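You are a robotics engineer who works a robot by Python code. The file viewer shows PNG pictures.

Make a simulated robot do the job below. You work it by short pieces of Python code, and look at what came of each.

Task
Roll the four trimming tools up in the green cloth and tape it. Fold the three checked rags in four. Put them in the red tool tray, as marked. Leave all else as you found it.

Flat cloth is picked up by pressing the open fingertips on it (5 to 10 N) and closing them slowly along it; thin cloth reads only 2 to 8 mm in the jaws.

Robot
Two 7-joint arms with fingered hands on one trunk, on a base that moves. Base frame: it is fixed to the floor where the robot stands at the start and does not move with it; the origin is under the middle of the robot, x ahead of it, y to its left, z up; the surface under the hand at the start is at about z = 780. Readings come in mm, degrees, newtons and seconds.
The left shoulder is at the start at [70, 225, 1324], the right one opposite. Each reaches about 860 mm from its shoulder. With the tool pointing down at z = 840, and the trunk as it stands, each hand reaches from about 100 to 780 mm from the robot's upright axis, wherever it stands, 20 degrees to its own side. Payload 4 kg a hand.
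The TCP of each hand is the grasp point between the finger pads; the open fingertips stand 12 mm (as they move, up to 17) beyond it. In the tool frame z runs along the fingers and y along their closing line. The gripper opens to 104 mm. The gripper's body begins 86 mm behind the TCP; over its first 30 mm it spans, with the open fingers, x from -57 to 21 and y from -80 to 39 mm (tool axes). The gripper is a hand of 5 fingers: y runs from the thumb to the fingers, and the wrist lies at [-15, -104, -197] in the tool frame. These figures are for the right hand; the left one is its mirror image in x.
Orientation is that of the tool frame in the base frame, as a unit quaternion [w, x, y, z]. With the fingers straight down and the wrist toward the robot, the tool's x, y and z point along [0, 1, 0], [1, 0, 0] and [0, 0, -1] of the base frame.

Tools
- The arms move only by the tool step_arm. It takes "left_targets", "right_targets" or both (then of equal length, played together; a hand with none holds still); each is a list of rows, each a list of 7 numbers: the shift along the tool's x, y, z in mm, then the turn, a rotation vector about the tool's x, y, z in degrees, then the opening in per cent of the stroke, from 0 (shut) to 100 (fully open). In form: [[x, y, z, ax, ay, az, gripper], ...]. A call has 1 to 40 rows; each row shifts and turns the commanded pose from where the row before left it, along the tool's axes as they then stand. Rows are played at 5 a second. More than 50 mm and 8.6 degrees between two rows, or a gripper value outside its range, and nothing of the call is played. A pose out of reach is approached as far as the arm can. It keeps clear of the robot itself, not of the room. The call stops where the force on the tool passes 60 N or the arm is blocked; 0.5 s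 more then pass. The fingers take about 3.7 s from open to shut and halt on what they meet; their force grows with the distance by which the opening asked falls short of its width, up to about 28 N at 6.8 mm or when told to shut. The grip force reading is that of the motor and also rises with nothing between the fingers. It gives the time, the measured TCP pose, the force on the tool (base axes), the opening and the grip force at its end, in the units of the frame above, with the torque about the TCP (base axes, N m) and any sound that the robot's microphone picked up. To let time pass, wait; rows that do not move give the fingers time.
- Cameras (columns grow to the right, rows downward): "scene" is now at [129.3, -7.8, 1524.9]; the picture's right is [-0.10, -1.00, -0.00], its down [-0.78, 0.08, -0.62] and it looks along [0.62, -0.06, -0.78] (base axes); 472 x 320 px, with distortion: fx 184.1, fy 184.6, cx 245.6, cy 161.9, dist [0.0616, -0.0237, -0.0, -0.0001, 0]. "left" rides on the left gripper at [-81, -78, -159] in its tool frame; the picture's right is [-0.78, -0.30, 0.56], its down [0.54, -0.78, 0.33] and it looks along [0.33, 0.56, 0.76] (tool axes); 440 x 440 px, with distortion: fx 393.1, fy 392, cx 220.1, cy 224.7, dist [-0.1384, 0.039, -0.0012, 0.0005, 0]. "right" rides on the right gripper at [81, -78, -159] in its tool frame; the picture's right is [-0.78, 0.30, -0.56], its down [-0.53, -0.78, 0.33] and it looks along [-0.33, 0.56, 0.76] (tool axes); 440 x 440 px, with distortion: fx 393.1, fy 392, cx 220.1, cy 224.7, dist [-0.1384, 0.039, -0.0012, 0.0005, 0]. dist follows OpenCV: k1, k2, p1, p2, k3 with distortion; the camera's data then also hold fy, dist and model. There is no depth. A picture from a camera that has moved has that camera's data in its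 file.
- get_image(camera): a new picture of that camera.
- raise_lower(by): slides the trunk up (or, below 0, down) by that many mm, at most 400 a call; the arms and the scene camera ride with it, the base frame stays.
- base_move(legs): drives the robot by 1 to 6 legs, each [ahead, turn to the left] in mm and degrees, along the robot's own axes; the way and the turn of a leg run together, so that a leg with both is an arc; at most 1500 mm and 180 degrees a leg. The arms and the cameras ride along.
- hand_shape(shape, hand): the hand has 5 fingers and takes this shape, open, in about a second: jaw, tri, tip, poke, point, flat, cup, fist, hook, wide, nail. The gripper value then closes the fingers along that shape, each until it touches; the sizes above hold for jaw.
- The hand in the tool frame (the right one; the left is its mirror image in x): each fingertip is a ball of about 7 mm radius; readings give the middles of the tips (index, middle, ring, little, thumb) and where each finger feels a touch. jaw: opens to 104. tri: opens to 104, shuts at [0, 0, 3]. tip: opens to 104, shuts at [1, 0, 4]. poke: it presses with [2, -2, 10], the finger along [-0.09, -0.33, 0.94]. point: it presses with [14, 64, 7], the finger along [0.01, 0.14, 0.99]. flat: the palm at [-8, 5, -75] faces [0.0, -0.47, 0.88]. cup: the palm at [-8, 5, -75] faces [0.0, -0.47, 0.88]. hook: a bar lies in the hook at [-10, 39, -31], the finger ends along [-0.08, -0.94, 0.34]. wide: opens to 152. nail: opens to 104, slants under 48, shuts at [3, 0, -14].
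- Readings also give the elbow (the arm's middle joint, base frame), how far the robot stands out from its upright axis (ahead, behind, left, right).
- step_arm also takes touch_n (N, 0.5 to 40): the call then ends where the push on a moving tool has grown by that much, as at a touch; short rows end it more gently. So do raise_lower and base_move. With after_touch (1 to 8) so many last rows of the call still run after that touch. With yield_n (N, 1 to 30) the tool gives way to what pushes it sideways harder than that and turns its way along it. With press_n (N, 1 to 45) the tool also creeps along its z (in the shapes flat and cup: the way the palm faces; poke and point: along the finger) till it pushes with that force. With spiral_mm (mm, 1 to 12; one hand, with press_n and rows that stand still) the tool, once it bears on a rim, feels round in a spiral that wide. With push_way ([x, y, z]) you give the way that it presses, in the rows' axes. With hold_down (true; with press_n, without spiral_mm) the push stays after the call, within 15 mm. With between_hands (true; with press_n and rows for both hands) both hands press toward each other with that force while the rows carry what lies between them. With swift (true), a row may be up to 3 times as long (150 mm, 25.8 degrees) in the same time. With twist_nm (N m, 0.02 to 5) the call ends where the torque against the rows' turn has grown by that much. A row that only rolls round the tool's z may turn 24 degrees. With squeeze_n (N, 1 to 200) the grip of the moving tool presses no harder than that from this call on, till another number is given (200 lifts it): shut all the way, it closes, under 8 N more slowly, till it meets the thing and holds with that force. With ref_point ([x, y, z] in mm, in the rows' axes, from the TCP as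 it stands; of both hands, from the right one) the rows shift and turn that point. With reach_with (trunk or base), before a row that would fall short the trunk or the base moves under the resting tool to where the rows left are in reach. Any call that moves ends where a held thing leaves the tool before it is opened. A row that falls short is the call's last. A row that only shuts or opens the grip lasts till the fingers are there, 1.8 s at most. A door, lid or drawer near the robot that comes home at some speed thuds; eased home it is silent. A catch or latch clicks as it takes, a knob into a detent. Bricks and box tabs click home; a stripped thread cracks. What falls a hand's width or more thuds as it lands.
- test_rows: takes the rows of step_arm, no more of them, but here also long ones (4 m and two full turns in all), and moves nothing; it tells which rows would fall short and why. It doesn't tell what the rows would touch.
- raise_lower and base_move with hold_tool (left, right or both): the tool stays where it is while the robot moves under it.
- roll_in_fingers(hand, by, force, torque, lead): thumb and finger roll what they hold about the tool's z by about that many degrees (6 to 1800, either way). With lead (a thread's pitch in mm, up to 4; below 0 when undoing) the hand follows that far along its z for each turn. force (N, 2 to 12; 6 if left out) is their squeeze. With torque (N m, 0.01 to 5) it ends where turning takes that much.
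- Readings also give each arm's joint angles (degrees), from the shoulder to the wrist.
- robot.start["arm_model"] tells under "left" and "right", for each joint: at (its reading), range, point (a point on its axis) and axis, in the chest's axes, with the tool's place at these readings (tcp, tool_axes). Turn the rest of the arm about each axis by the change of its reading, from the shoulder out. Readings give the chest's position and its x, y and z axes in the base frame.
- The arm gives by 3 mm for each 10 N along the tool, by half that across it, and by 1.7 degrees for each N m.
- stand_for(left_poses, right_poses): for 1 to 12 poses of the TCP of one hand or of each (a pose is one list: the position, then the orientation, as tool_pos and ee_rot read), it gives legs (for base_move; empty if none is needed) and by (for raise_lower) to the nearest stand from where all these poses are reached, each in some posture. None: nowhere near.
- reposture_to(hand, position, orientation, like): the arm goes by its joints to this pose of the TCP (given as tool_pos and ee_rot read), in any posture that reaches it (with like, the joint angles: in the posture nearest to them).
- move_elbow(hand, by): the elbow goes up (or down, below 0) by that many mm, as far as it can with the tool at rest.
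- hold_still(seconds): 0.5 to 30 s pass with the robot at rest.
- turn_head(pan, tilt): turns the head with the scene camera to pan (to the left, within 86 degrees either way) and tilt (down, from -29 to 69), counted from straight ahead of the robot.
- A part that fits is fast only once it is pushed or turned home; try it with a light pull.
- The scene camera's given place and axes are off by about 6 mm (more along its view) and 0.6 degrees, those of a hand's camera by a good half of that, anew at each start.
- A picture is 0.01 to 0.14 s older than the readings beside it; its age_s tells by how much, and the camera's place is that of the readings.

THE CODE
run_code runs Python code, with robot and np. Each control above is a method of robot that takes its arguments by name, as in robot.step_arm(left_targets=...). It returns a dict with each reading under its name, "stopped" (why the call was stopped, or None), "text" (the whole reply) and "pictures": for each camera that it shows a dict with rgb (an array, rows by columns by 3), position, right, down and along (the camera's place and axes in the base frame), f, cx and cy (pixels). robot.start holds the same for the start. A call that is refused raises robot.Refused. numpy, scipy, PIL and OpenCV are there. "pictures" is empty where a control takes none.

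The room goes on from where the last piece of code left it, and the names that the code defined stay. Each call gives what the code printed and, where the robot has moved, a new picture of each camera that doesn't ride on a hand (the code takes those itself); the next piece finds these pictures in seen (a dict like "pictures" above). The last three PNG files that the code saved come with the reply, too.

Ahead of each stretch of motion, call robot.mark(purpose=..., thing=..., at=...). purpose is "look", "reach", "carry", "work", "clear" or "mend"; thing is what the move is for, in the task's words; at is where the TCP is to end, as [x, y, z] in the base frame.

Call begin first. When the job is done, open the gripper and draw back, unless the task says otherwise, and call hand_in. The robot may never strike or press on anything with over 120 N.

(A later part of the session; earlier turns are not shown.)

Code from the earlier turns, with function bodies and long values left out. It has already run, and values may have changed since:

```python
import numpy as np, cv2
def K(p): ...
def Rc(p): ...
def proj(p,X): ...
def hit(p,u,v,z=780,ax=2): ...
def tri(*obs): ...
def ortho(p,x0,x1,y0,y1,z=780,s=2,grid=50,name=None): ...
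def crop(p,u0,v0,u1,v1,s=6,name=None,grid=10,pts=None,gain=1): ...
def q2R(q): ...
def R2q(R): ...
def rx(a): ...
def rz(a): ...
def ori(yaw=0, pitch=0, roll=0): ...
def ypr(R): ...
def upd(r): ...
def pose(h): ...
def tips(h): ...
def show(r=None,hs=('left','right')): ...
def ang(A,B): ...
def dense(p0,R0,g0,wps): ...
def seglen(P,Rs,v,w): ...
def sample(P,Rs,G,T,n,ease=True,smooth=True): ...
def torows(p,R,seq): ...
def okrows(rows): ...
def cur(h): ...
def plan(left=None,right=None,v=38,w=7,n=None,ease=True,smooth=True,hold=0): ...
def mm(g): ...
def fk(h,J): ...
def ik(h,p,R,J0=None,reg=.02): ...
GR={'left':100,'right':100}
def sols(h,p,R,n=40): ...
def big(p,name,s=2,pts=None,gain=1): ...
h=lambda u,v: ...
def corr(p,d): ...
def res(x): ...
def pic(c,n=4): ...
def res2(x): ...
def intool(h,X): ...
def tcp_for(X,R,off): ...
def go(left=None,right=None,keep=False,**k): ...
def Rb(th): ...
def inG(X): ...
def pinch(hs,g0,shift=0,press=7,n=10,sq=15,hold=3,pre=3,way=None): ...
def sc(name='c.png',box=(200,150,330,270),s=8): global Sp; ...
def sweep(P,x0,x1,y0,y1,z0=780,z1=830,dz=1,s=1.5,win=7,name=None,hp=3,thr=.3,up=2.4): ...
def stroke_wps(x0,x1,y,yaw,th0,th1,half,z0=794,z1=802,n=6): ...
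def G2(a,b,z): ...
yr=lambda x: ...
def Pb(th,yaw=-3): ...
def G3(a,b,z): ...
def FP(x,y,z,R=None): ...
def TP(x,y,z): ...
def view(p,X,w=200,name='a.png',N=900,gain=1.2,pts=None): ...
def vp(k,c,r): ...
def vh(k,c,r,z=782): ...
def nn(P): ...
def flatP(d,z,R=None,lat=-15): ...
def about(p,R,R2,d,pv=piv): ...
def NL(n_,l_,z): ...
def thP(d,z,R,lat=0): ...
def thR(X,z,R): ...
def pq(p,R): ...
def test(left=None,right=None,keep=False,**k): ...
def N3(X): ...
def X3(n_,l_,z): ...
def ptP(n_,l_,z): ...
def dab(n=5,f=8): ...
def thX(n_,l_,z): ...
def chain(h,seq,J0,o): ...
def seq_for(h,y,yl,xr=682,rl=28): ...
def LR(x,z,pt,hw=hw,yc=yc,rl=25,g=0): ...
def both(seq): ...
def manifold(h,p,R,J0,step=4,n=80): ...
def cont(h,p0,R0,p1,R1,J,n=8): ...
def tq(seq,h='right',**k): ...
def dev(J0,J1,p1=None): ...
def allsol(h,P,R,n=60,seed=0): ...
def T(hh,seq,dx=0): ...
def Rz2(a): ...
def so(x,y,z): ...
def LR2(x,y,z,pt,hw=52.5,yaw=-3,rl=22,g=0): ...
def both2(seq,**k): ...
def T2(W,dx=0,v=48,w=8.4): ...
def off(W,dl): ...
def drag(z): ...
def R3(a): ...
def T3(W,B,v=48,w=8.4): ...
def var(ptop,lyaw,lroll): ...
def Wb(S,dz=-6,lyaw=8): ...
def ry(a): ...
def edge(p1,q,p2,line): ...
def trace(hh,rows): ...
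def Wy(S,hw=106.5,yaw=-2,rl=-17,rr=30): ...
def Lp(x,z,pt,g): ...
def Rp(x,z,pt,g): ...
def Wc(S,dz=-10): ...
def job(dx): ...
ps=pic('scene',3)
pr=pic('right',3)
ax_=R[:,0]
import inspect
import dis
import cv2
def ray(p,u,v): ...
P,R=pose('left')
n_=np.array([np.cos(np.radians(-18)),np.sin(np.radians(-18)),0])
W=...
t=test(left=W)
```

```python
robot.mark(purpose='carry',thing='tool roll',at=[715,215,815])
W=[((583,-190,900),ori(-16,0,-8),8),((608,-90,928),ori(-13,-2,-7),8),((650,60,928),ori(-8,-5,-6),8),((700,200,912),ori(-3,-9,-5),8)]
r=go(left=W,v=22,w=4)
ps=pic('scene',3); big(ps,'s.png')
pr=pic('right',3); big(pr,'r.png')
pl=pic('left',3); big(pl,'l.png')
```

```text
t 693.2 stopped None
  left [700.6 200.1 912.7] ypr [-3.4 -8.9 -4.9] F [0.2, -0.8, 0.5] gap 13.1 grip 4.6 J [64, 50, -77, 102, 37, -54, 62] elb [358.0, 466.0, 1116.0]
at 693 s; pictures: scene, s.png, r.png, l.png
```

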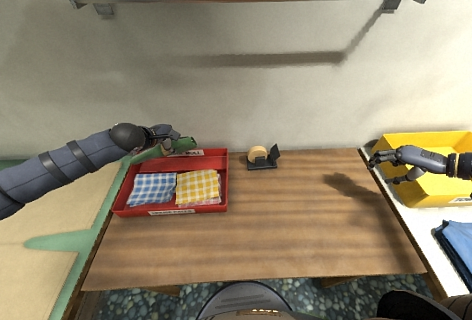

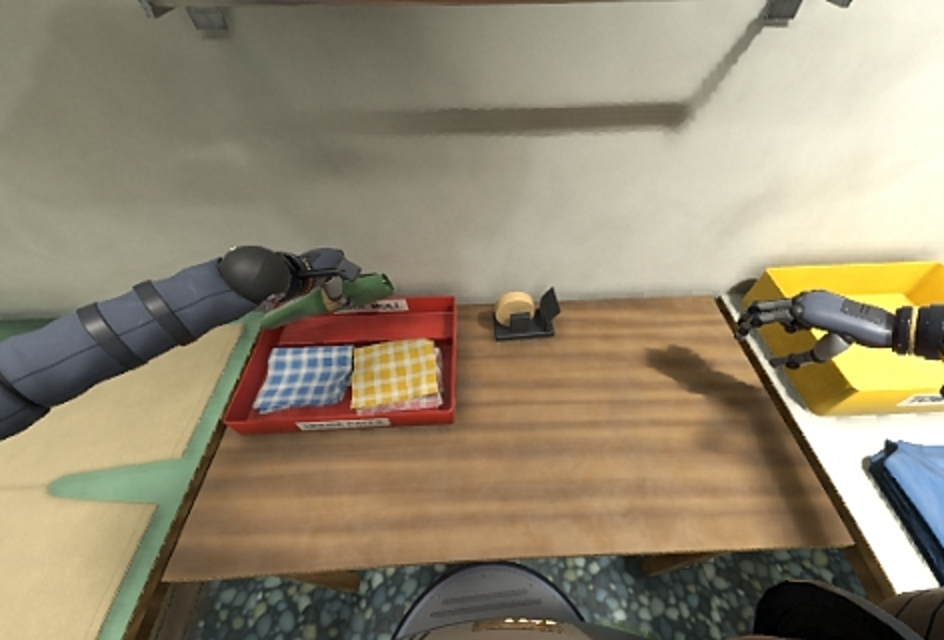

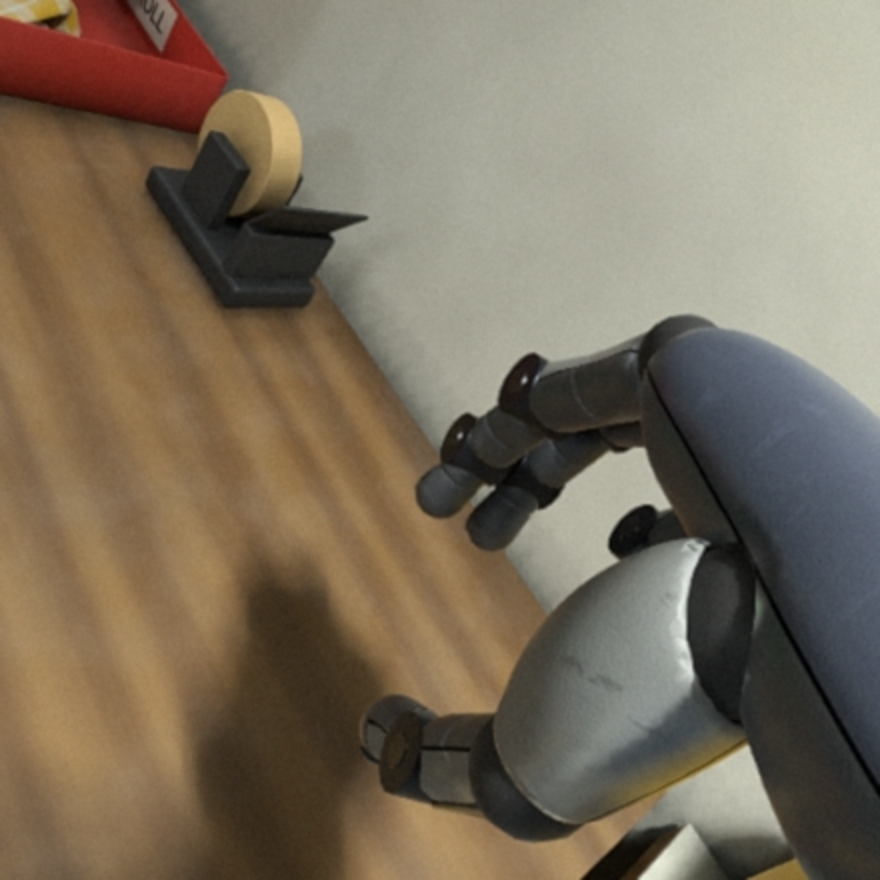

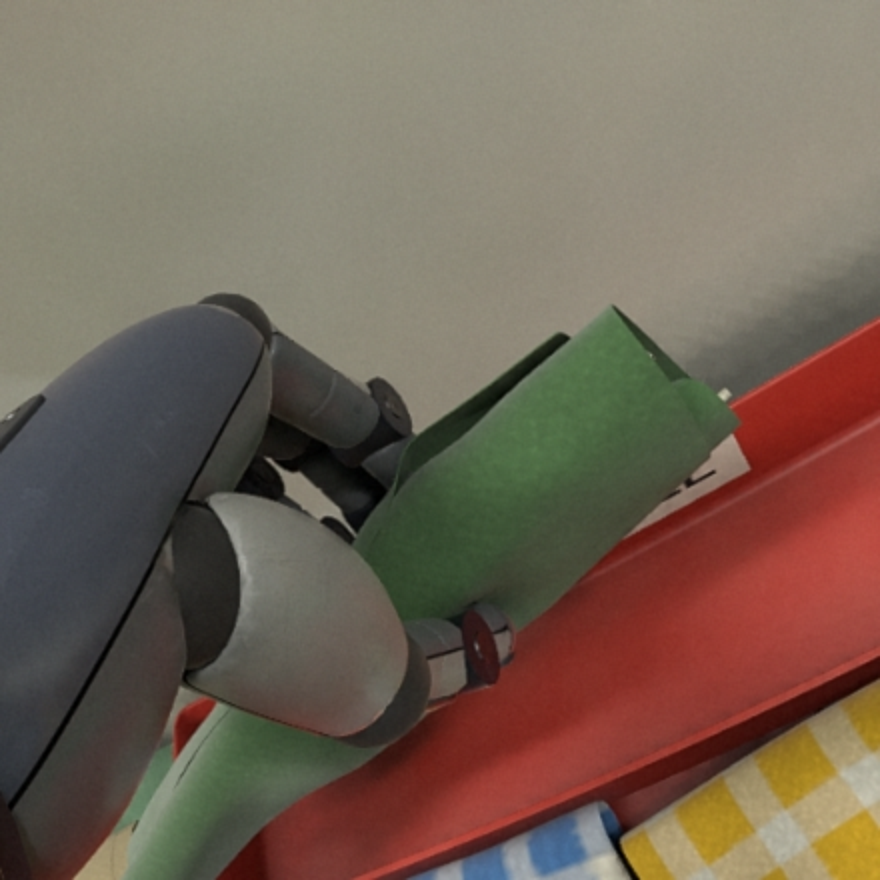

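```python
ps=pic('scene',6)
view(ps,[705,220,860],420,'a.png',gain=1.5)
for nm,(u,v) in dict(leftend=(262,322),rtop=(386,274),rbot=(396,293)).items():
    print(nm,[np.round(hit(ps,*h(u,v),x,0)) for x in (690,705,720)])
for nm,(u,v) in dict(div1=(360,880),div2=(878,660),back1=(878,415),back2=(590,580),rim1=(878,320),rim2=(735,400),corner=(185,712)).items():
    print(nm,[np.round(hit(pl,*h(u,v),z)) for z in (784,805,833)])
```

```text
leftend [array([690., 368., 867.]), array([705., 380., 850.]), array([720., 392., 833.])]
rtop [array([690., 123., 967.]), array([705., 128., 953.]), array([720., 132., 939.])]
rbot [array([690., 116., 919.]), array([705., 120., 904.]), array([720., 124., 889.])]
div1 [array([689., 334., 784.]), array([682., 319., 805.]), array([672., 300., 833.])]
div2 [array([675., 118., 784.]), array([668., 120., 805.]), array([660., 122., 833.])]
back1 [array([754.,  64., 784.]), array([742.,  70., 805.]), array([726.,  78., 833.])]
back2 [array([758., 194., 784.]), array([746., 190., 805.]), array([729., 185., 833.])]
rim1 [array([792.,  38., 784.]), array([777.,  45., 805.]), array([757.,  56., 833.])]
rim2 [array([797., 104., 784.]), array([781., 106., 805.]), array([761., 110., 833.])]
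corner [array([812., 425., 784.]), array([795., 403., 805.]), array([773., 375., 833.])]
at 693 s; pictures: a.png
```

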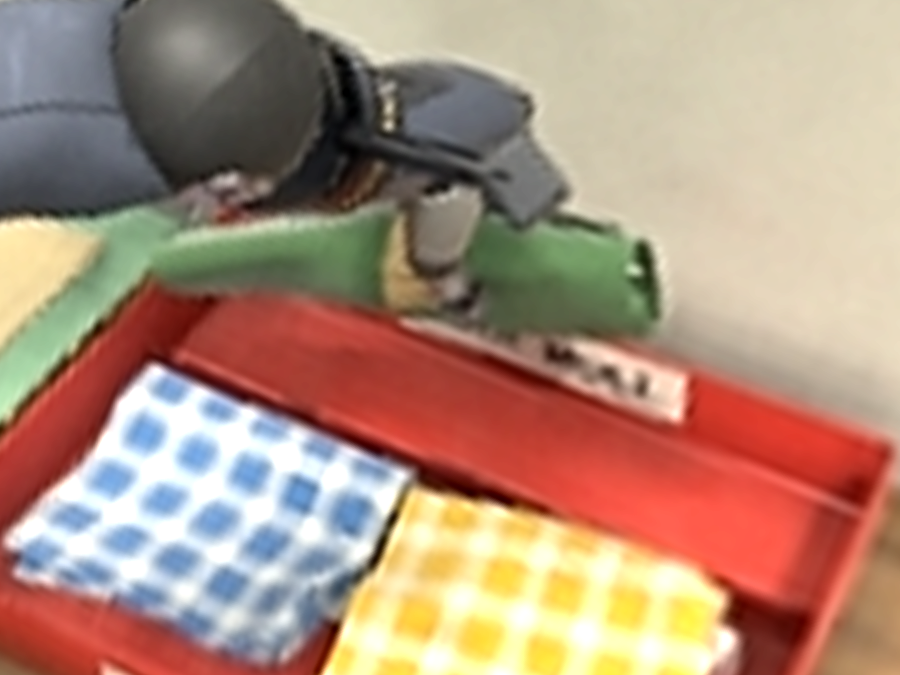

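```python
robot.mark(purpose='carry',thing='tool roll',at=[710,160,815])
W=[((706,166,898),ori(-4,-11,-4),8),((709,160,862),ori(-4.5,-13,-3),8)]
t=test(left=W+[((710,160,810),ori(-4.5,-14,0),8)])
r=go(left=W,v=12,w=2)
ps=pic('scene',6)
view(ps,[705,220,830],420,'a.png',gain=1.5)
pl=pic('left',3); big(pl,'l.png',1.3)
```

```text
5 rows: every row is in reach
left fingertips at the last pose, as now bent (base frame): [[723.0, 153.0, 809.0], [725.0, 170.0, 811.0], [721.0, 186.0, 811.0], [722.0, 202.0, 825.0], [696.0, 160.0, 804.0]]
t 695.3 stopped None
  left [708.7 159.3 861.8] ypr [ -4.1 -13.   -3.2] F [0.7, -0.8, -0.4] gap 13.1 grip 5.1 J [59, 43, -79, 98, 21, -53, 70] elb [373.0, 435.0, 1079.0]
Traceback (most recent call last):
  File "code286", line 8, in <module>
    pl=pic('left',3); big(pl,'l.png',1.3)
                      ~~~^^^^^^^^^^^^^^^^
  File "code10", line 7, in big
    def big(p,name,s=2,pts=None,gain=1): return crop(p,0,0,p['rgb'].shape[1],p['rgb'].shape[0],s=s,name=name,grid=0,pts=pts,gain=gain)
                                                ~~~~^^^^^^^^^^^^^^^^^^^^^^^^^^^^^^^^^^^^^^^^^^^^^^^^^^^^^^^^^^^^^^^^^^^^^^^^^^^^^^^^^^
TypeError: 'float' object cannot be interpreted as an integer
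at 696 s; pictures: scene, a.png
```

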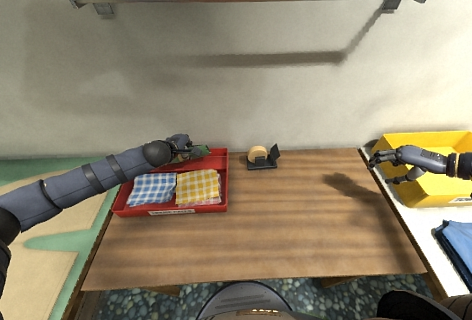

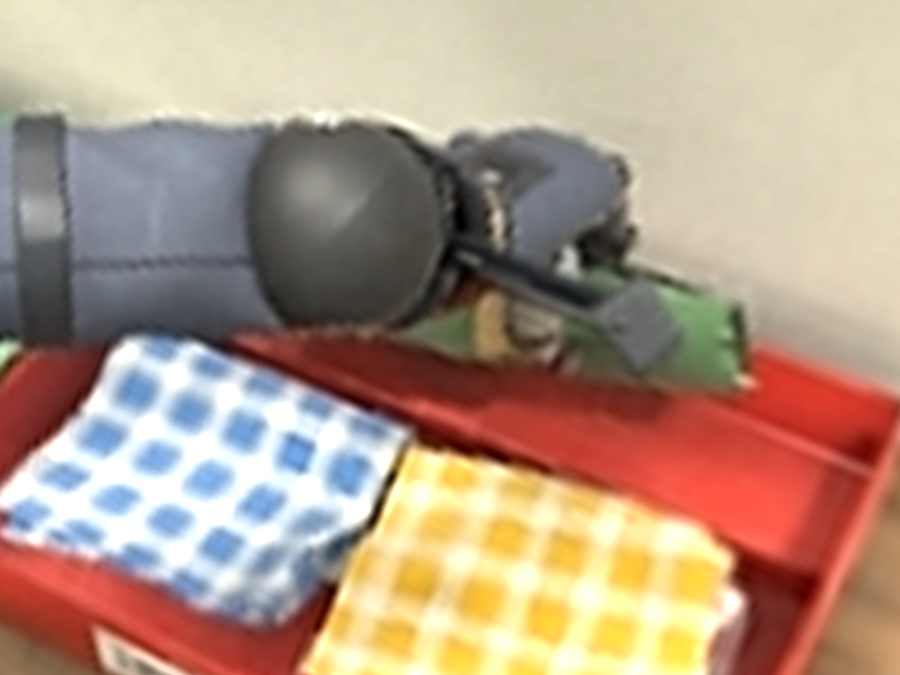

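```python
big(pl,'l.png',gain=1.4)
for nm,(u,v) in dict(a=(150,870),b=(230,850)).items():
    print(nm,[np.round(hit(pl,*h(u,v),z)) for z in (790,805,820)])
```

```text
a [array([726., 360., 790.]), array([716., 342., 805.]), array([707., 324., 820.])]
b [array([717., 314., 790.]), array([708., 299., 805.]), array([699., 284., 820.])]
at 696 s; pictures: l.png
```

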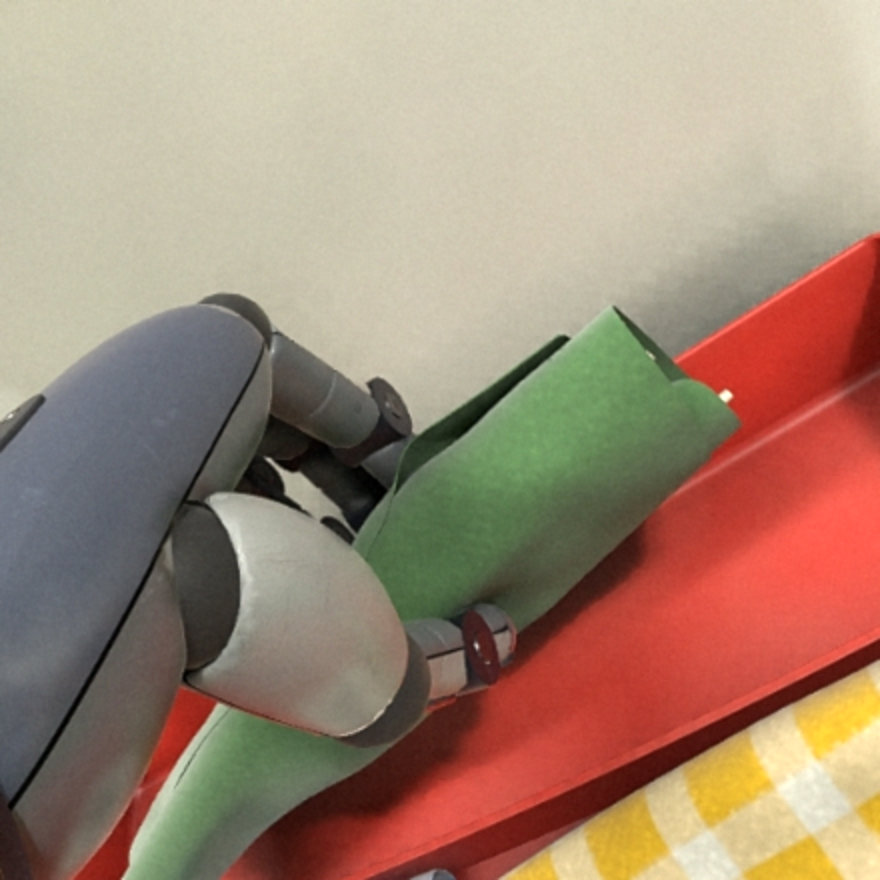

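```python
r=go(left=[((712,160,812),ori(-4.5,-12,-1),8)],v=6,w=2,touch_n=6)
pl=pic('left',3); big(pl,'l.png',gain=1.4)
ps=pic('scene',6)
view(ps,[705,200,810],420,'a.png',gain=1.5)
print(r['text'])
```

```text
t 698.5 stopped None
  left [712.1 160.5 812.8] ypr [ -4.8 -12.   -0.6] F [0.8, 1.2, 1.2] gap 13.1 grip 4.5 J [55, 39, -80, 91, 17, -50, 70] elb [374.0, 418.0, 1058.0]
time: 698.5
left_tool_pos: [712.1, 160.5, 812.8]
left_ee_rot: [0.08, 0.732, 0.673, 0.067]
left_force: [0.8, 1.2, 1.2]
left_wrist_torque: [-0.26, 0.22, -0.08]
left_finger_gap: 13.1
left_grip_force: 4.5
left_shape: jaw
left_fingertips: [[-5.2, 12.9, 3.8], [10.8, 14.7, 3.1], [26.7, 9.0, 1.5], [43.2, 11.3, -11.2], [-0.4, -15.5, 2.5]]
left_joint angles: [55.1, 39.3, -80.3, 91.2, 16.7, -50.5, 69.7]
left_elbow: [374.0, 418.0, 1058.0]
right_tool_pos: [500.0, -451.6, 939.0]
right_ee_rot: [0.035, 0.41, 0.894, 0.177]
right_force: [-2.2, -0.6, -0.7]
right_wrist_torque: [0.24, -0.18, -0.24]
right_finger_gap: 46.0
right_grip_force: 0.1
right_shape: tri
right_fingertips: [[9.3, 29.8, 4.4], [-9.0, 29.3, 4.0], [-24.6, -7.3, -56.2], [-36.1, -7.9, -62.0], [0.1, -31.6, 3.3]]
right_joint angles: [90.6, 100.7, -112.2, 98.3, 151.2, -42.7, -81.1]
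right_elbow: [106.0, -553.0, 1200.0]
left joints allow a turn about the tool's z of: [40.0, -150.0]
trunk travel left (down, up): [-704.0, 236.0]
robot x, y, heading: [83.5, -1.1, 0.0]
stands out: [680.0, 270.0, 490.0, 640.0]
chest position: [81.3, -0.0, 1208.3]
chest axes: [[1.0, -0.0036, 0.0], [0.0036, 1.0, 0.0001], [0.0, -0.0001, 1.0]]
head pan, tilt: [-5.5, 51.4]
at 699 s; pictures: scene, l.png, a.png
```

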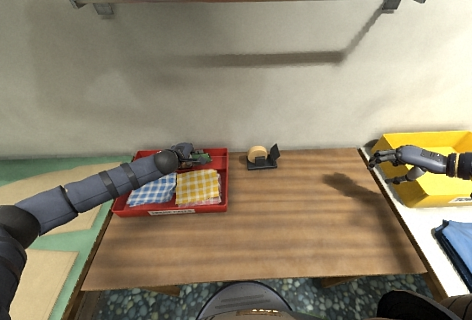

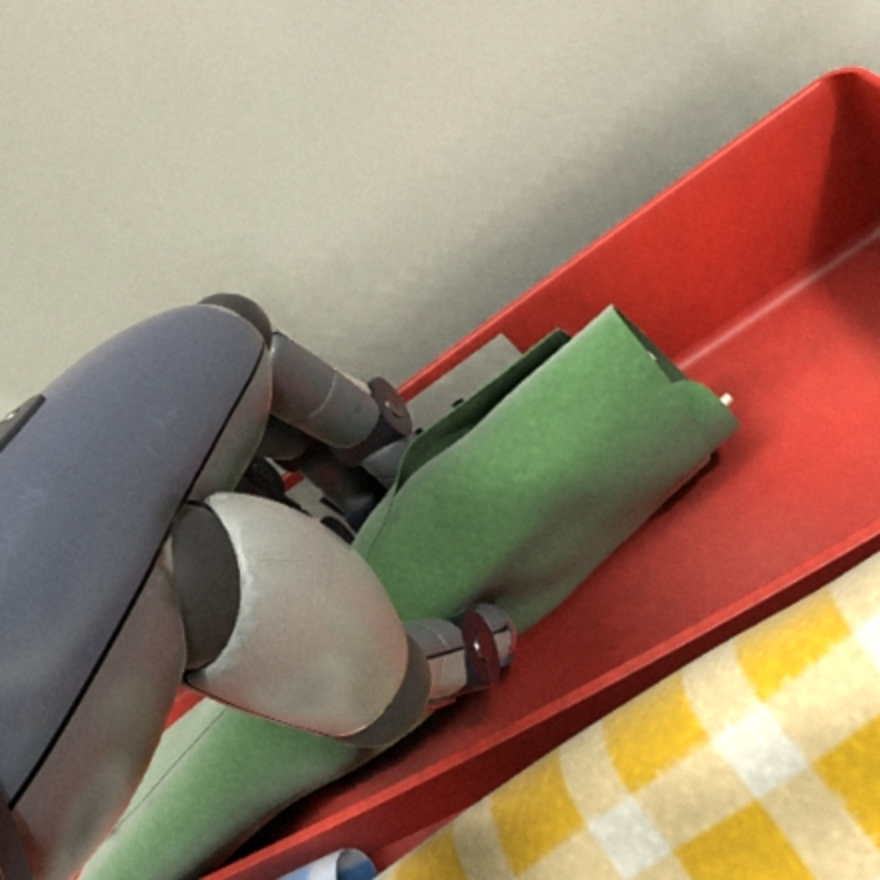

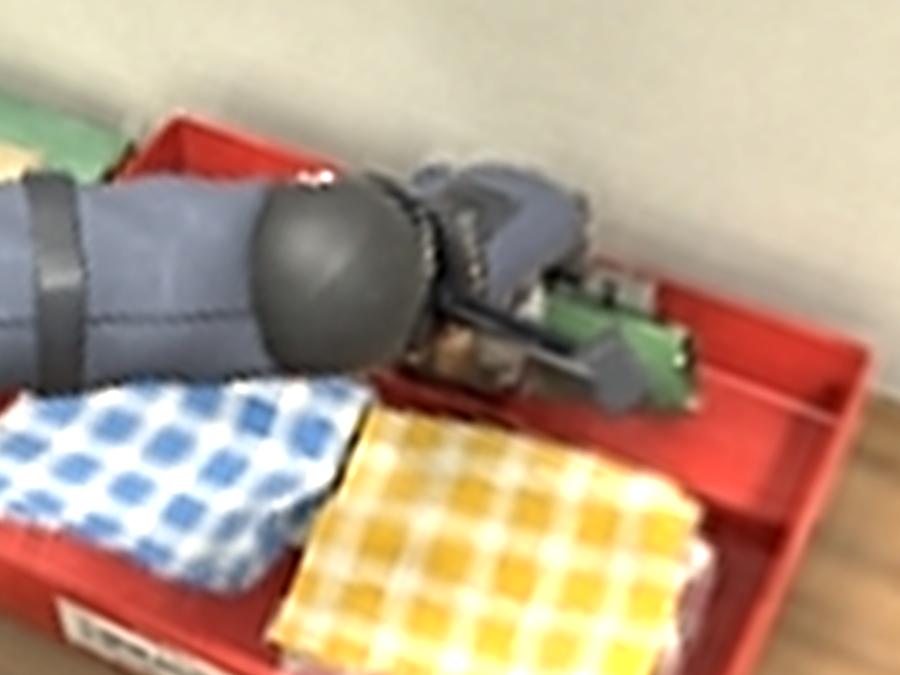

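```python
r=go(left=[((713,160,805),ori(-4.5,-11,0),8)],v=4,w=2,touch_n=6)
robot.mark(purpose='clear',thing='tool roll',at=[660,200,930])
P,R=pose('left')
r=go(left=[((713,160,806),ori(-4.5,-11,0),18),((713,160,808),ori(-4.5,-11,0),27),((713,160,811),ori(-4.5,-11,0),36)],n=2,hold=1) if False else None
rows=[[0,0,0,0,0,0,g] for g in (16,20,24,28,32,36,36)]
r=robot.step_arm(left_targets=rows); upd(r); GR['left']=36; show()
pl=pic('left',3); big(pl,'l.png',gain=1.4)
```

```text
t 699.5 stopped None
  left [713.1 160.5 805.1] ypr [ -4.3 -11.    0.1] F [0.4, 0.9, 1.9] gap 13.1 grip 5.2 J [55, 38, -80, 90, 17, -51, 69] elb [377.0, 413.0, 1055.0]
t 702.7 stopped None
  left [712.5 160.3 805.9] ypr [ -4.2 -11.4   0.1] F [-3.0, 1.7, 3.2] gap 33.8 grip 0.1 J [55, 38, -80, 90, 17, -51, 70] elb [376.0, 413.0, 1055.0]
  right [ 499.4 -451.6  939.3] ypr [ 39.8 -20.2   5. ] F [-2.3, -0.4, -0.8] gap 46.0 grip 0.0 J [91, 101, -112, 98, 151, -43, -81] elb [106.0, -553.0, 1200.0]
   * left_mean force: [-0.68, 1.19, 1.72]
   * left_touch: [-, [10.6, 52.5, -19.2], -, -, [0.5, -37.7, -9.6]]
   * right_mean force: [-2.26, -0.42, -0.85]
at 703 s; pictures: scene, l.png
```

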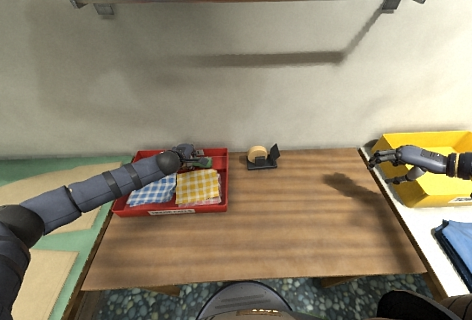

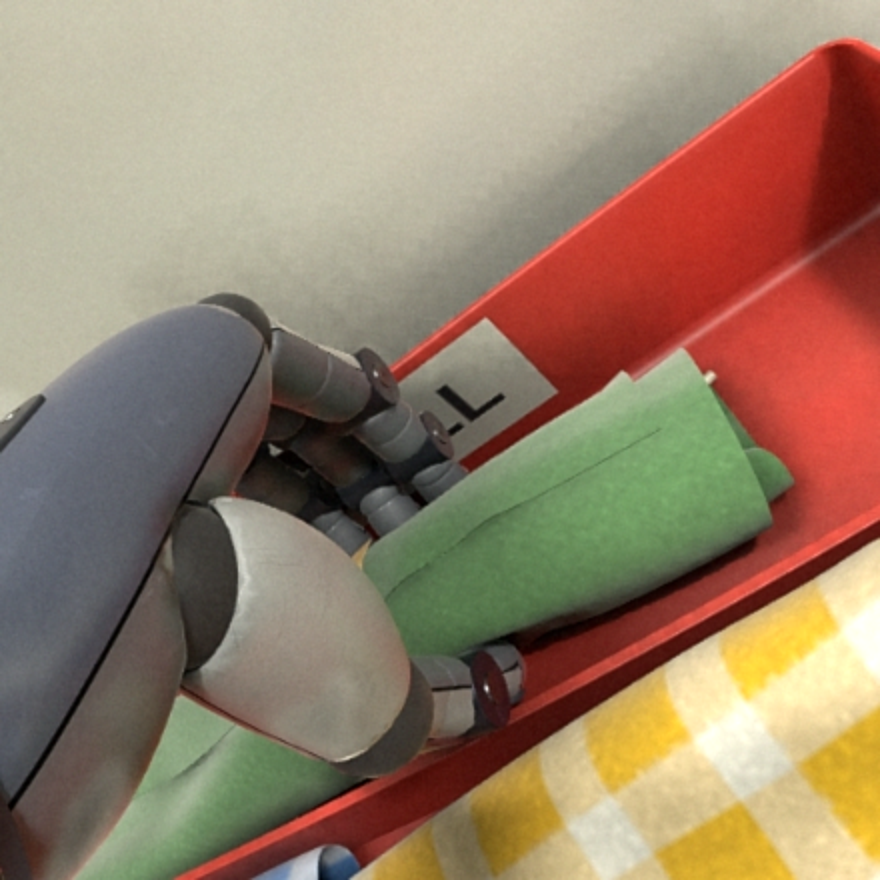

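```python
r=go(left=[((712,160,822),ori(-4.3,-11,0),36),((712,160,850),ori(-4.3,-10,0),42)],v=6,w=2)
pl=pic('left',3); big(pl,'l.png',gain=1.4)
```

```text
t 705.0 stopped None
  left [713.  159.8 848.1] ypr [-4.4 -9.7  0.1] F [-0.5, 1.6, 0.0] gap 43.5 grip 0.1 J [60, 40, -81, 94, 24, -56, 66] elb [384.0, 421.0, 1079.0]
at 705 s; pictures: scene, l.png
```

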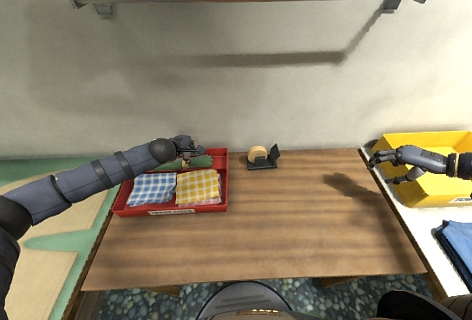

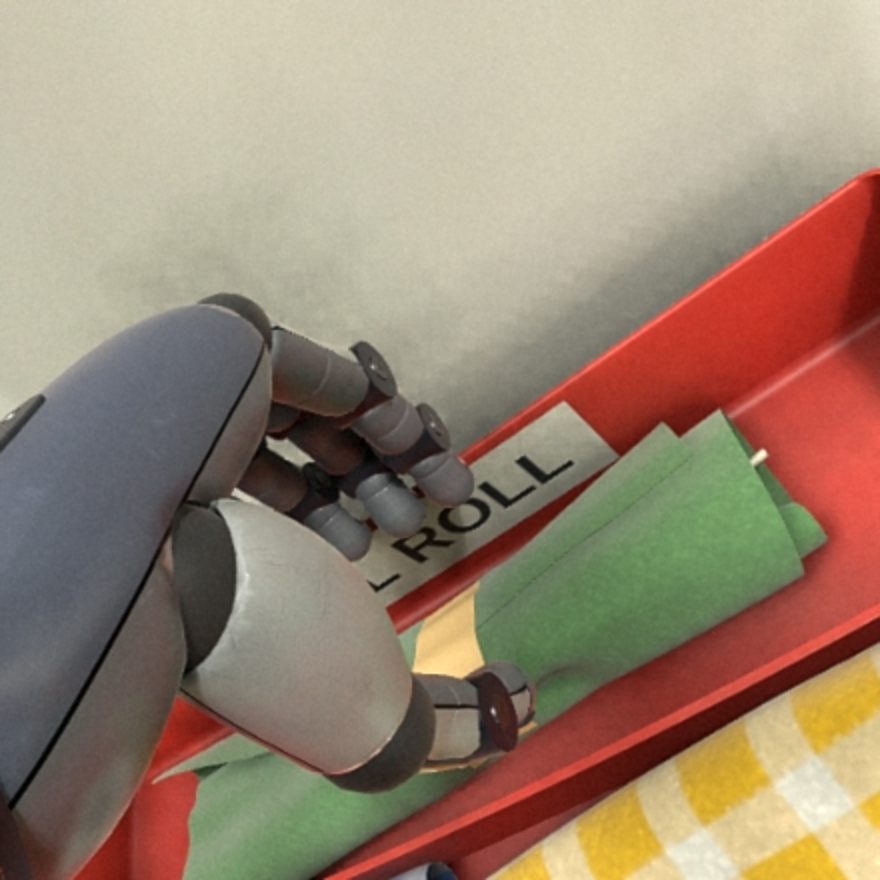

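```python
robot.mark(purpose='clear',thing='tool roll',at=[680,250,910])
r=go(left=[((700,185,885),ori(-4,-8,0),50),((680,250,910),ori(-4,-4,0),60)],v=16,w=3)
pl=pic('left',5); big(pl,'l.png',gain=1.3)
ps=pic('scene',6)
view(ps,[705,200,810],420,'a.png',gain=1.3)
view(pl,[715,190,800],150,'b.png',gain=1.3)
```

```text
t 707.4 stopped None
  left [680.3 250.7 909.9] ypr [-4.2 -4.1 -0.1] F [0.6, -0.7, 1.2] gap 60.6 grip 0.0 J [66, 56, -78, 103, 43, -57, 54] elb [338.0, 487.0, 1131.0]
at 707 s; pictures: scene, l.png, a.png, b.png
```

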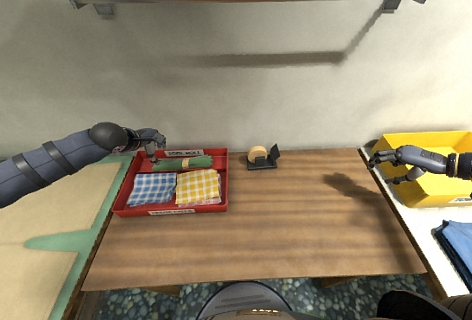

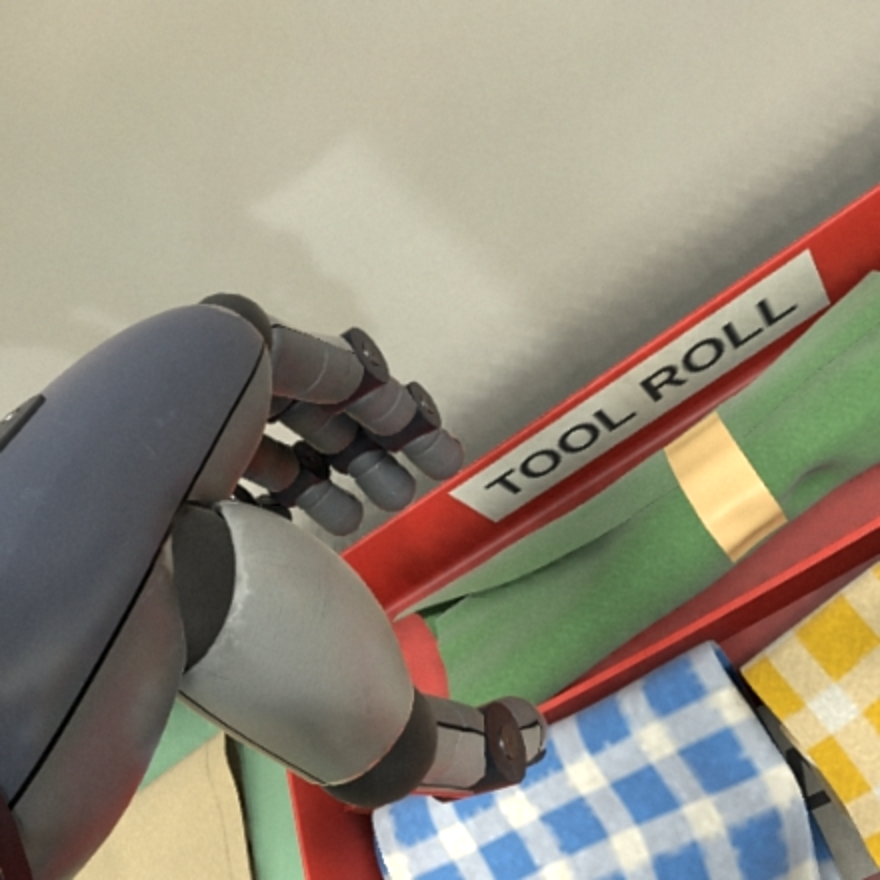

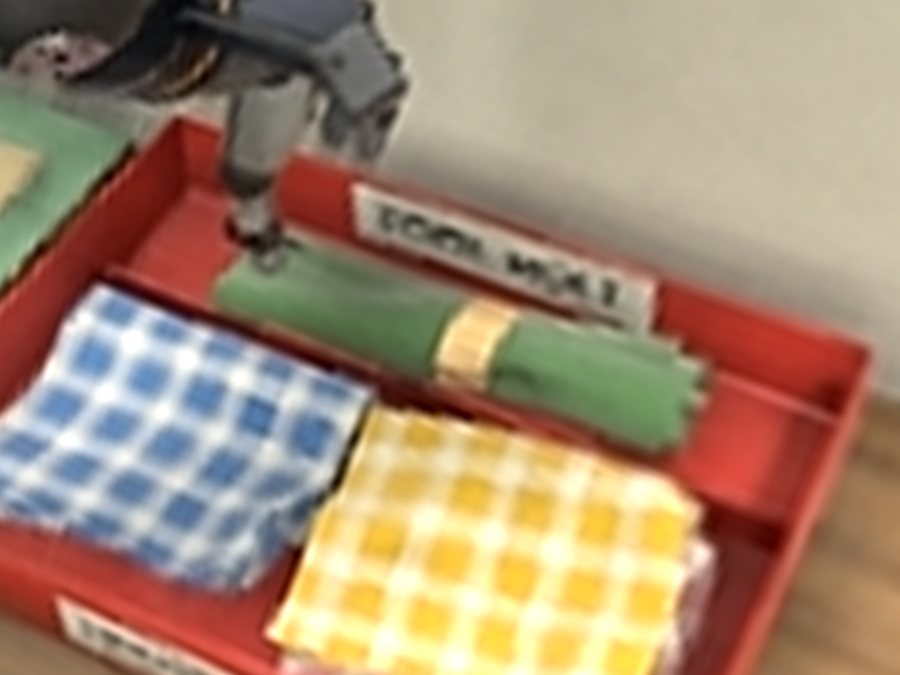

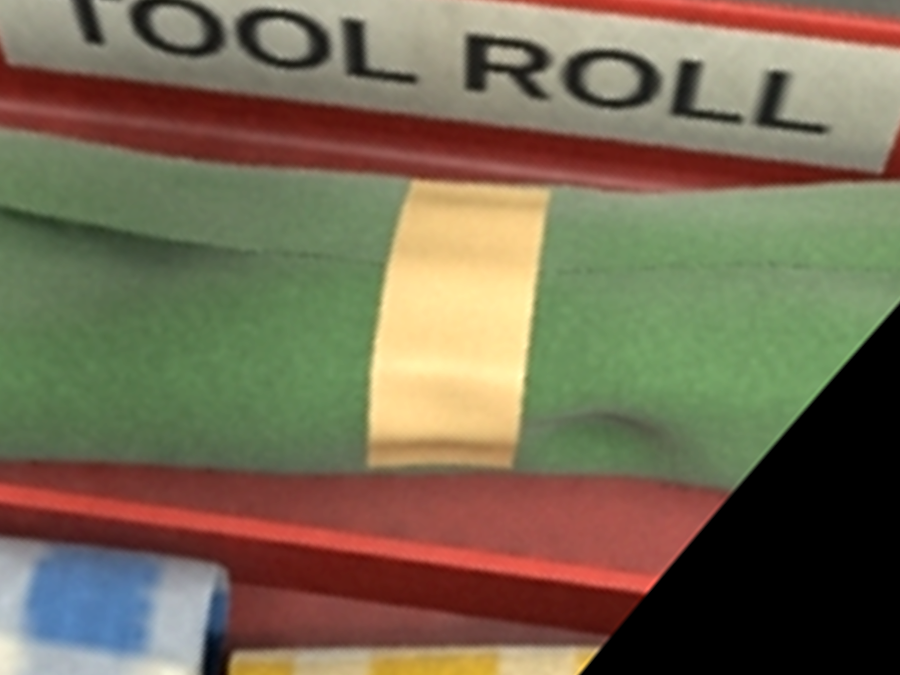

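```python
robot.mark(purpose='clear',thing='tool roll',at=[440,330,960])
L=[((600,280,945),ori(-4,-4,0),80),((440,330,960),ori(-8,-8,0),100)]
Rr=[((470,-420,950),ori(30,-16,3),75),((420,-360,960),ori(15,-10,0),100)]
t=test(left=L,right=Rr)
if 'every row' in t['text']:
    r=go(left=L,right=Rr,v=30,w=5)
    r=robot.hold_still(seconds=3); upd(r)
ps=pic('scene',8); big(ps,'s.png')
view(ps,[630,200,800],460,'a.png',gain=1.2)
pl=pic('left',5); big(pl,'l.png',gain=1.2)
```

```text
9 rows: left hand would fall short: row 8, 9 (row 8: joint 4 at its end (1 is at the shoulder); short by 15.0 mm and 0.0 degrees; the last pose is in reach with the trunk moved by 50.0 mm; with reach_with the robot looks for a place from which the rows are in reach)
left fingertips at the last pose, as now bent (base frame): [[477.0, 319.0, 962.0], [479.0, 336.0, 962.0], [481.0, 352.0, 965.0], [485.0, 367.0, 978.0], [402.0, 335.0, 952.0]]
right fingertips at the last pose, as now bent (base frame): [[447.0, -343.0, 962.0], [451.0, -361.0, 962.0], [410.0, -388.0, 1014.0], [411.0, -399.0, 1020.0], [391.0, -368.0, 952.0]]
at 707 s; pictures: scene, s.png, a.png, l.png
```

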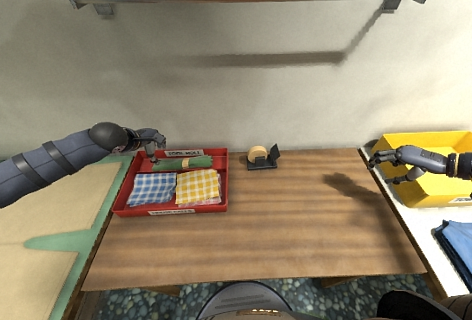

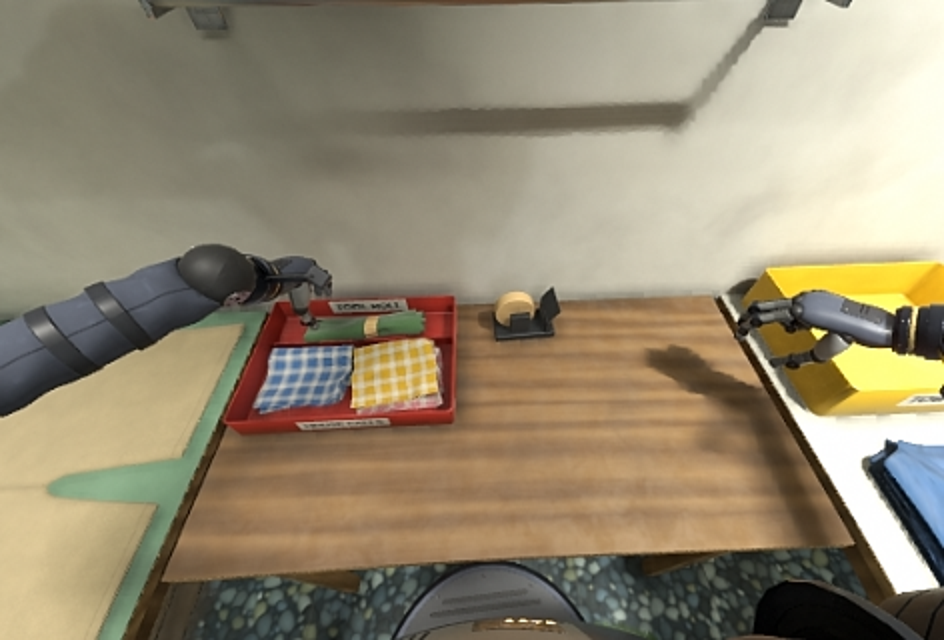

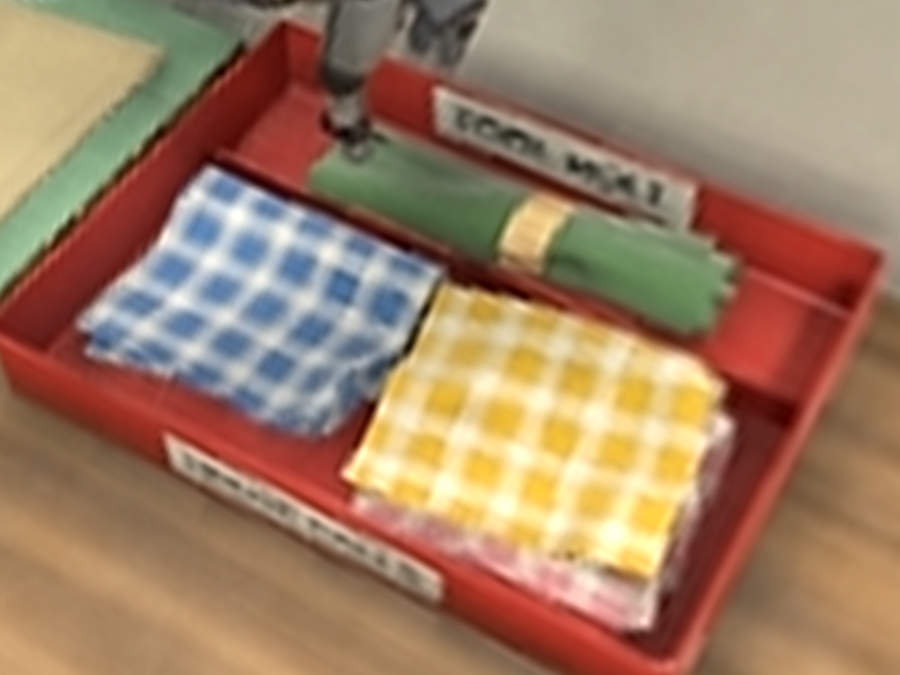

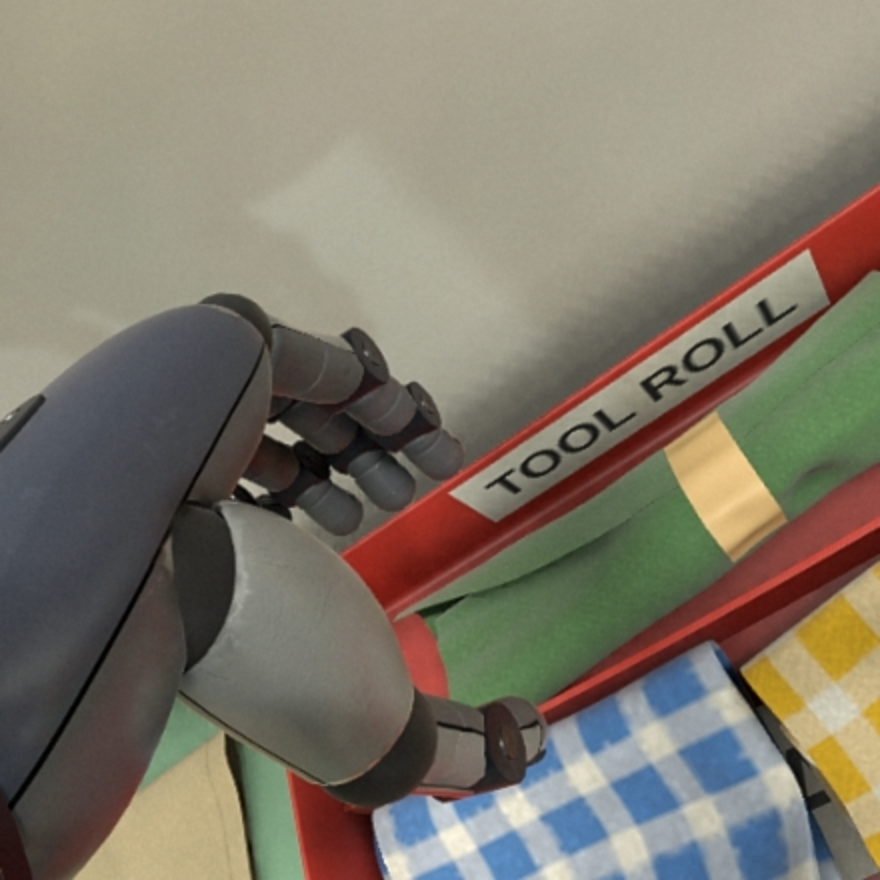

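```python
Rr=[((480,-425,950),ori(33,-17,3),75),((450,-380,955),ori(22,-12,0),100)]
for L in ([((600,275,935),ori(-4,-2,0),80),((470,320,935),ori(-6,2,0),100)],
          [((610,290,940),ori(-4,-2,0),80),((500,380,945),ori(-4,0,0),100)]):
    t=test(left=L,right=Rr)
    if 'every row' in t['text']: break
if 'every row' in t['text']:
    robot.mark(purpose='clear',thing='tool roll',at=list(L[-1][0]))
    r=go(left=L,right=Rr,v=30,w=5)
    r=robot.hold_still(seconds=3); upd(r)
ps=pic('scene',8); big(ps,'s.png')
view(ps,[630,200,800],460,'a.png',gain=1.2)
pl=pic('left',5); big(pl,'l.png',gain=1.2)
```

```text
8 rows: every row is in reach
left fingertips at the last pose, as now bent (base frame): [[507.0, 310.0, 930.0], [509.0, 327.0, 930.0], [511.0, 344.0, 933.0], [516.0, 358.0, 946.0], [431.0, 324.0, 934.0]]
right fingertips at the last pose, as now bent (base frame): [[474.0, -360.0, 957.0], [481.0, -377.0, 957.0], [442.0, -410.0, 1008.0], [444.0, -421.0, 1014.0], [422.0, -391.0, 946.0]]
t 709.8 stopped None
  left [469.4 319.2 935.8] ypr [-5.8  2.1  0.1] F [0.8, 1.5, -1.1] gap 98.4 grip 0.0 J [58, 93, -77, 139, 48, -53, 55] elb [159.0, 555.0, 1211.0]
  right [ 449.8 -380.   955.7] ypr [ 22.1 -12.1   0.1] F [-1.4, -0.6, 0.5] gap 98.2 grip 0.0 J [57, 112, -84, 133, 78, -14, 3] elb [61.0, -538.0, 1269.0]
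at 713 s; pictures: scene, s.png, a.png, l.png
```

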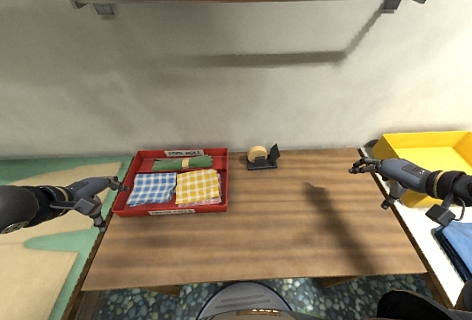

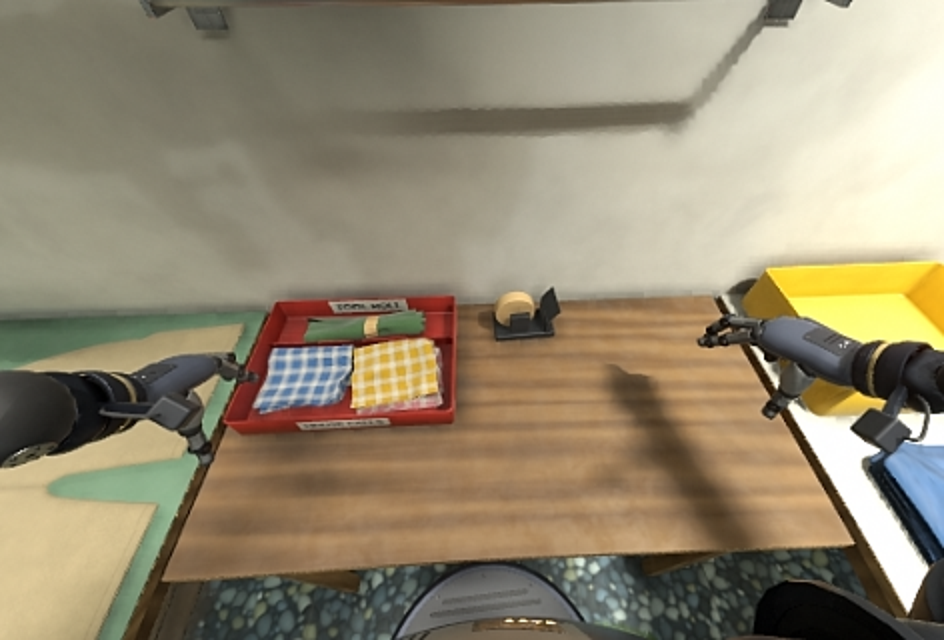

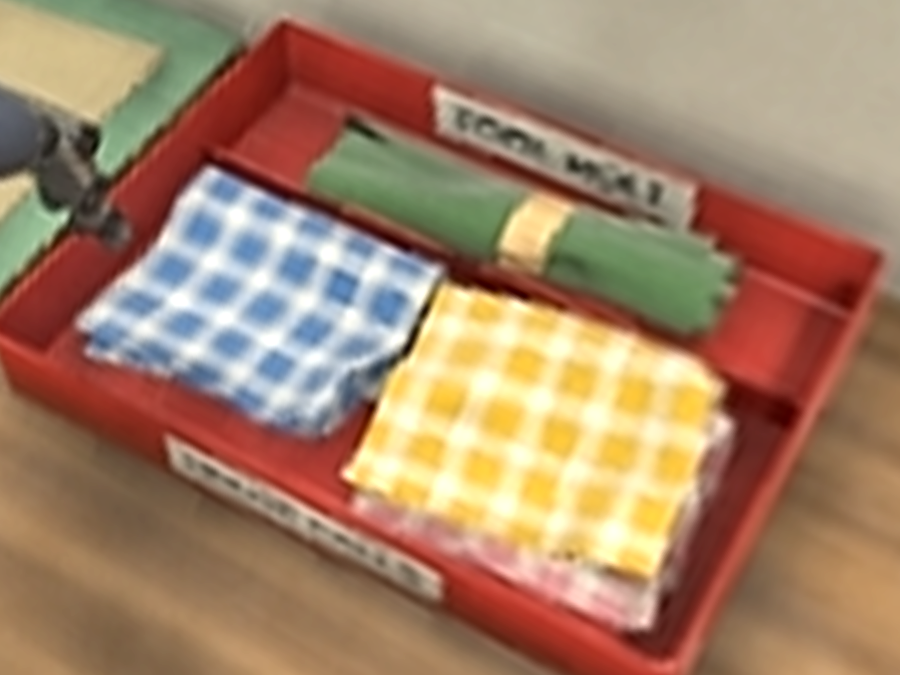

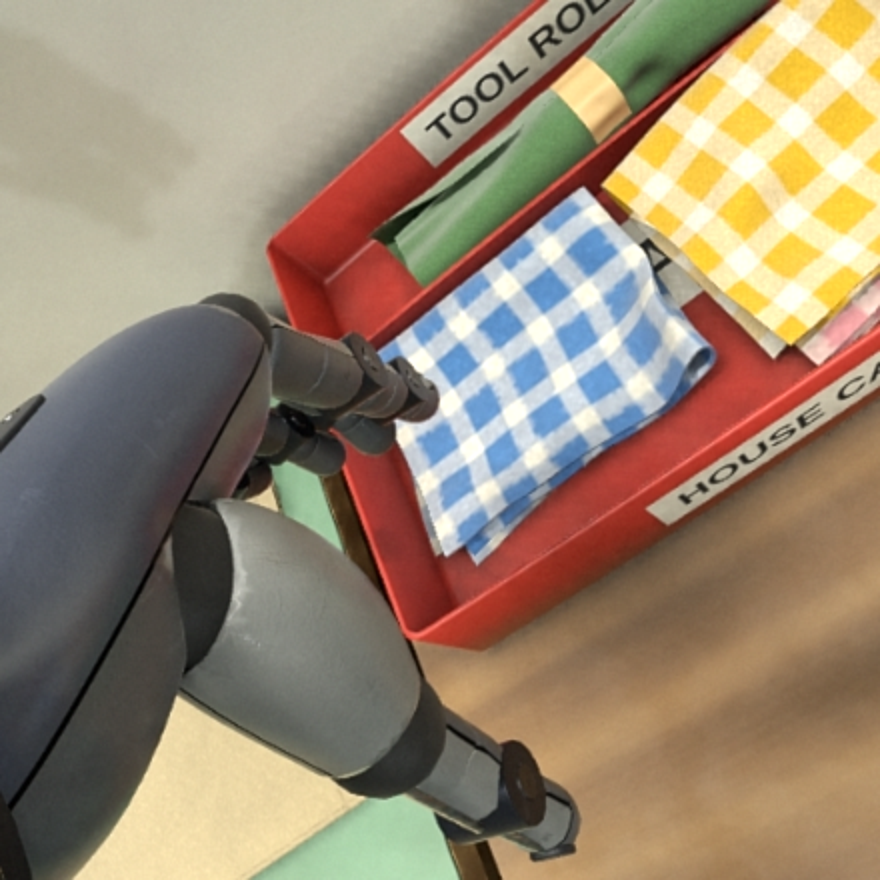

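```python
p0=robot.start['pictures']['scene']
big(p0,'s0.png')
from PIL import Image
ortho(p0,250,850,-800,600,z=800,s=1,grid=100,name='o0.png')
ortho(ps,250,850,-800,600,z=800,s=1,grid=100,name='o1.png')
```

```text
at 713 s; pictures: s0.png, o0.png, o1.png
```

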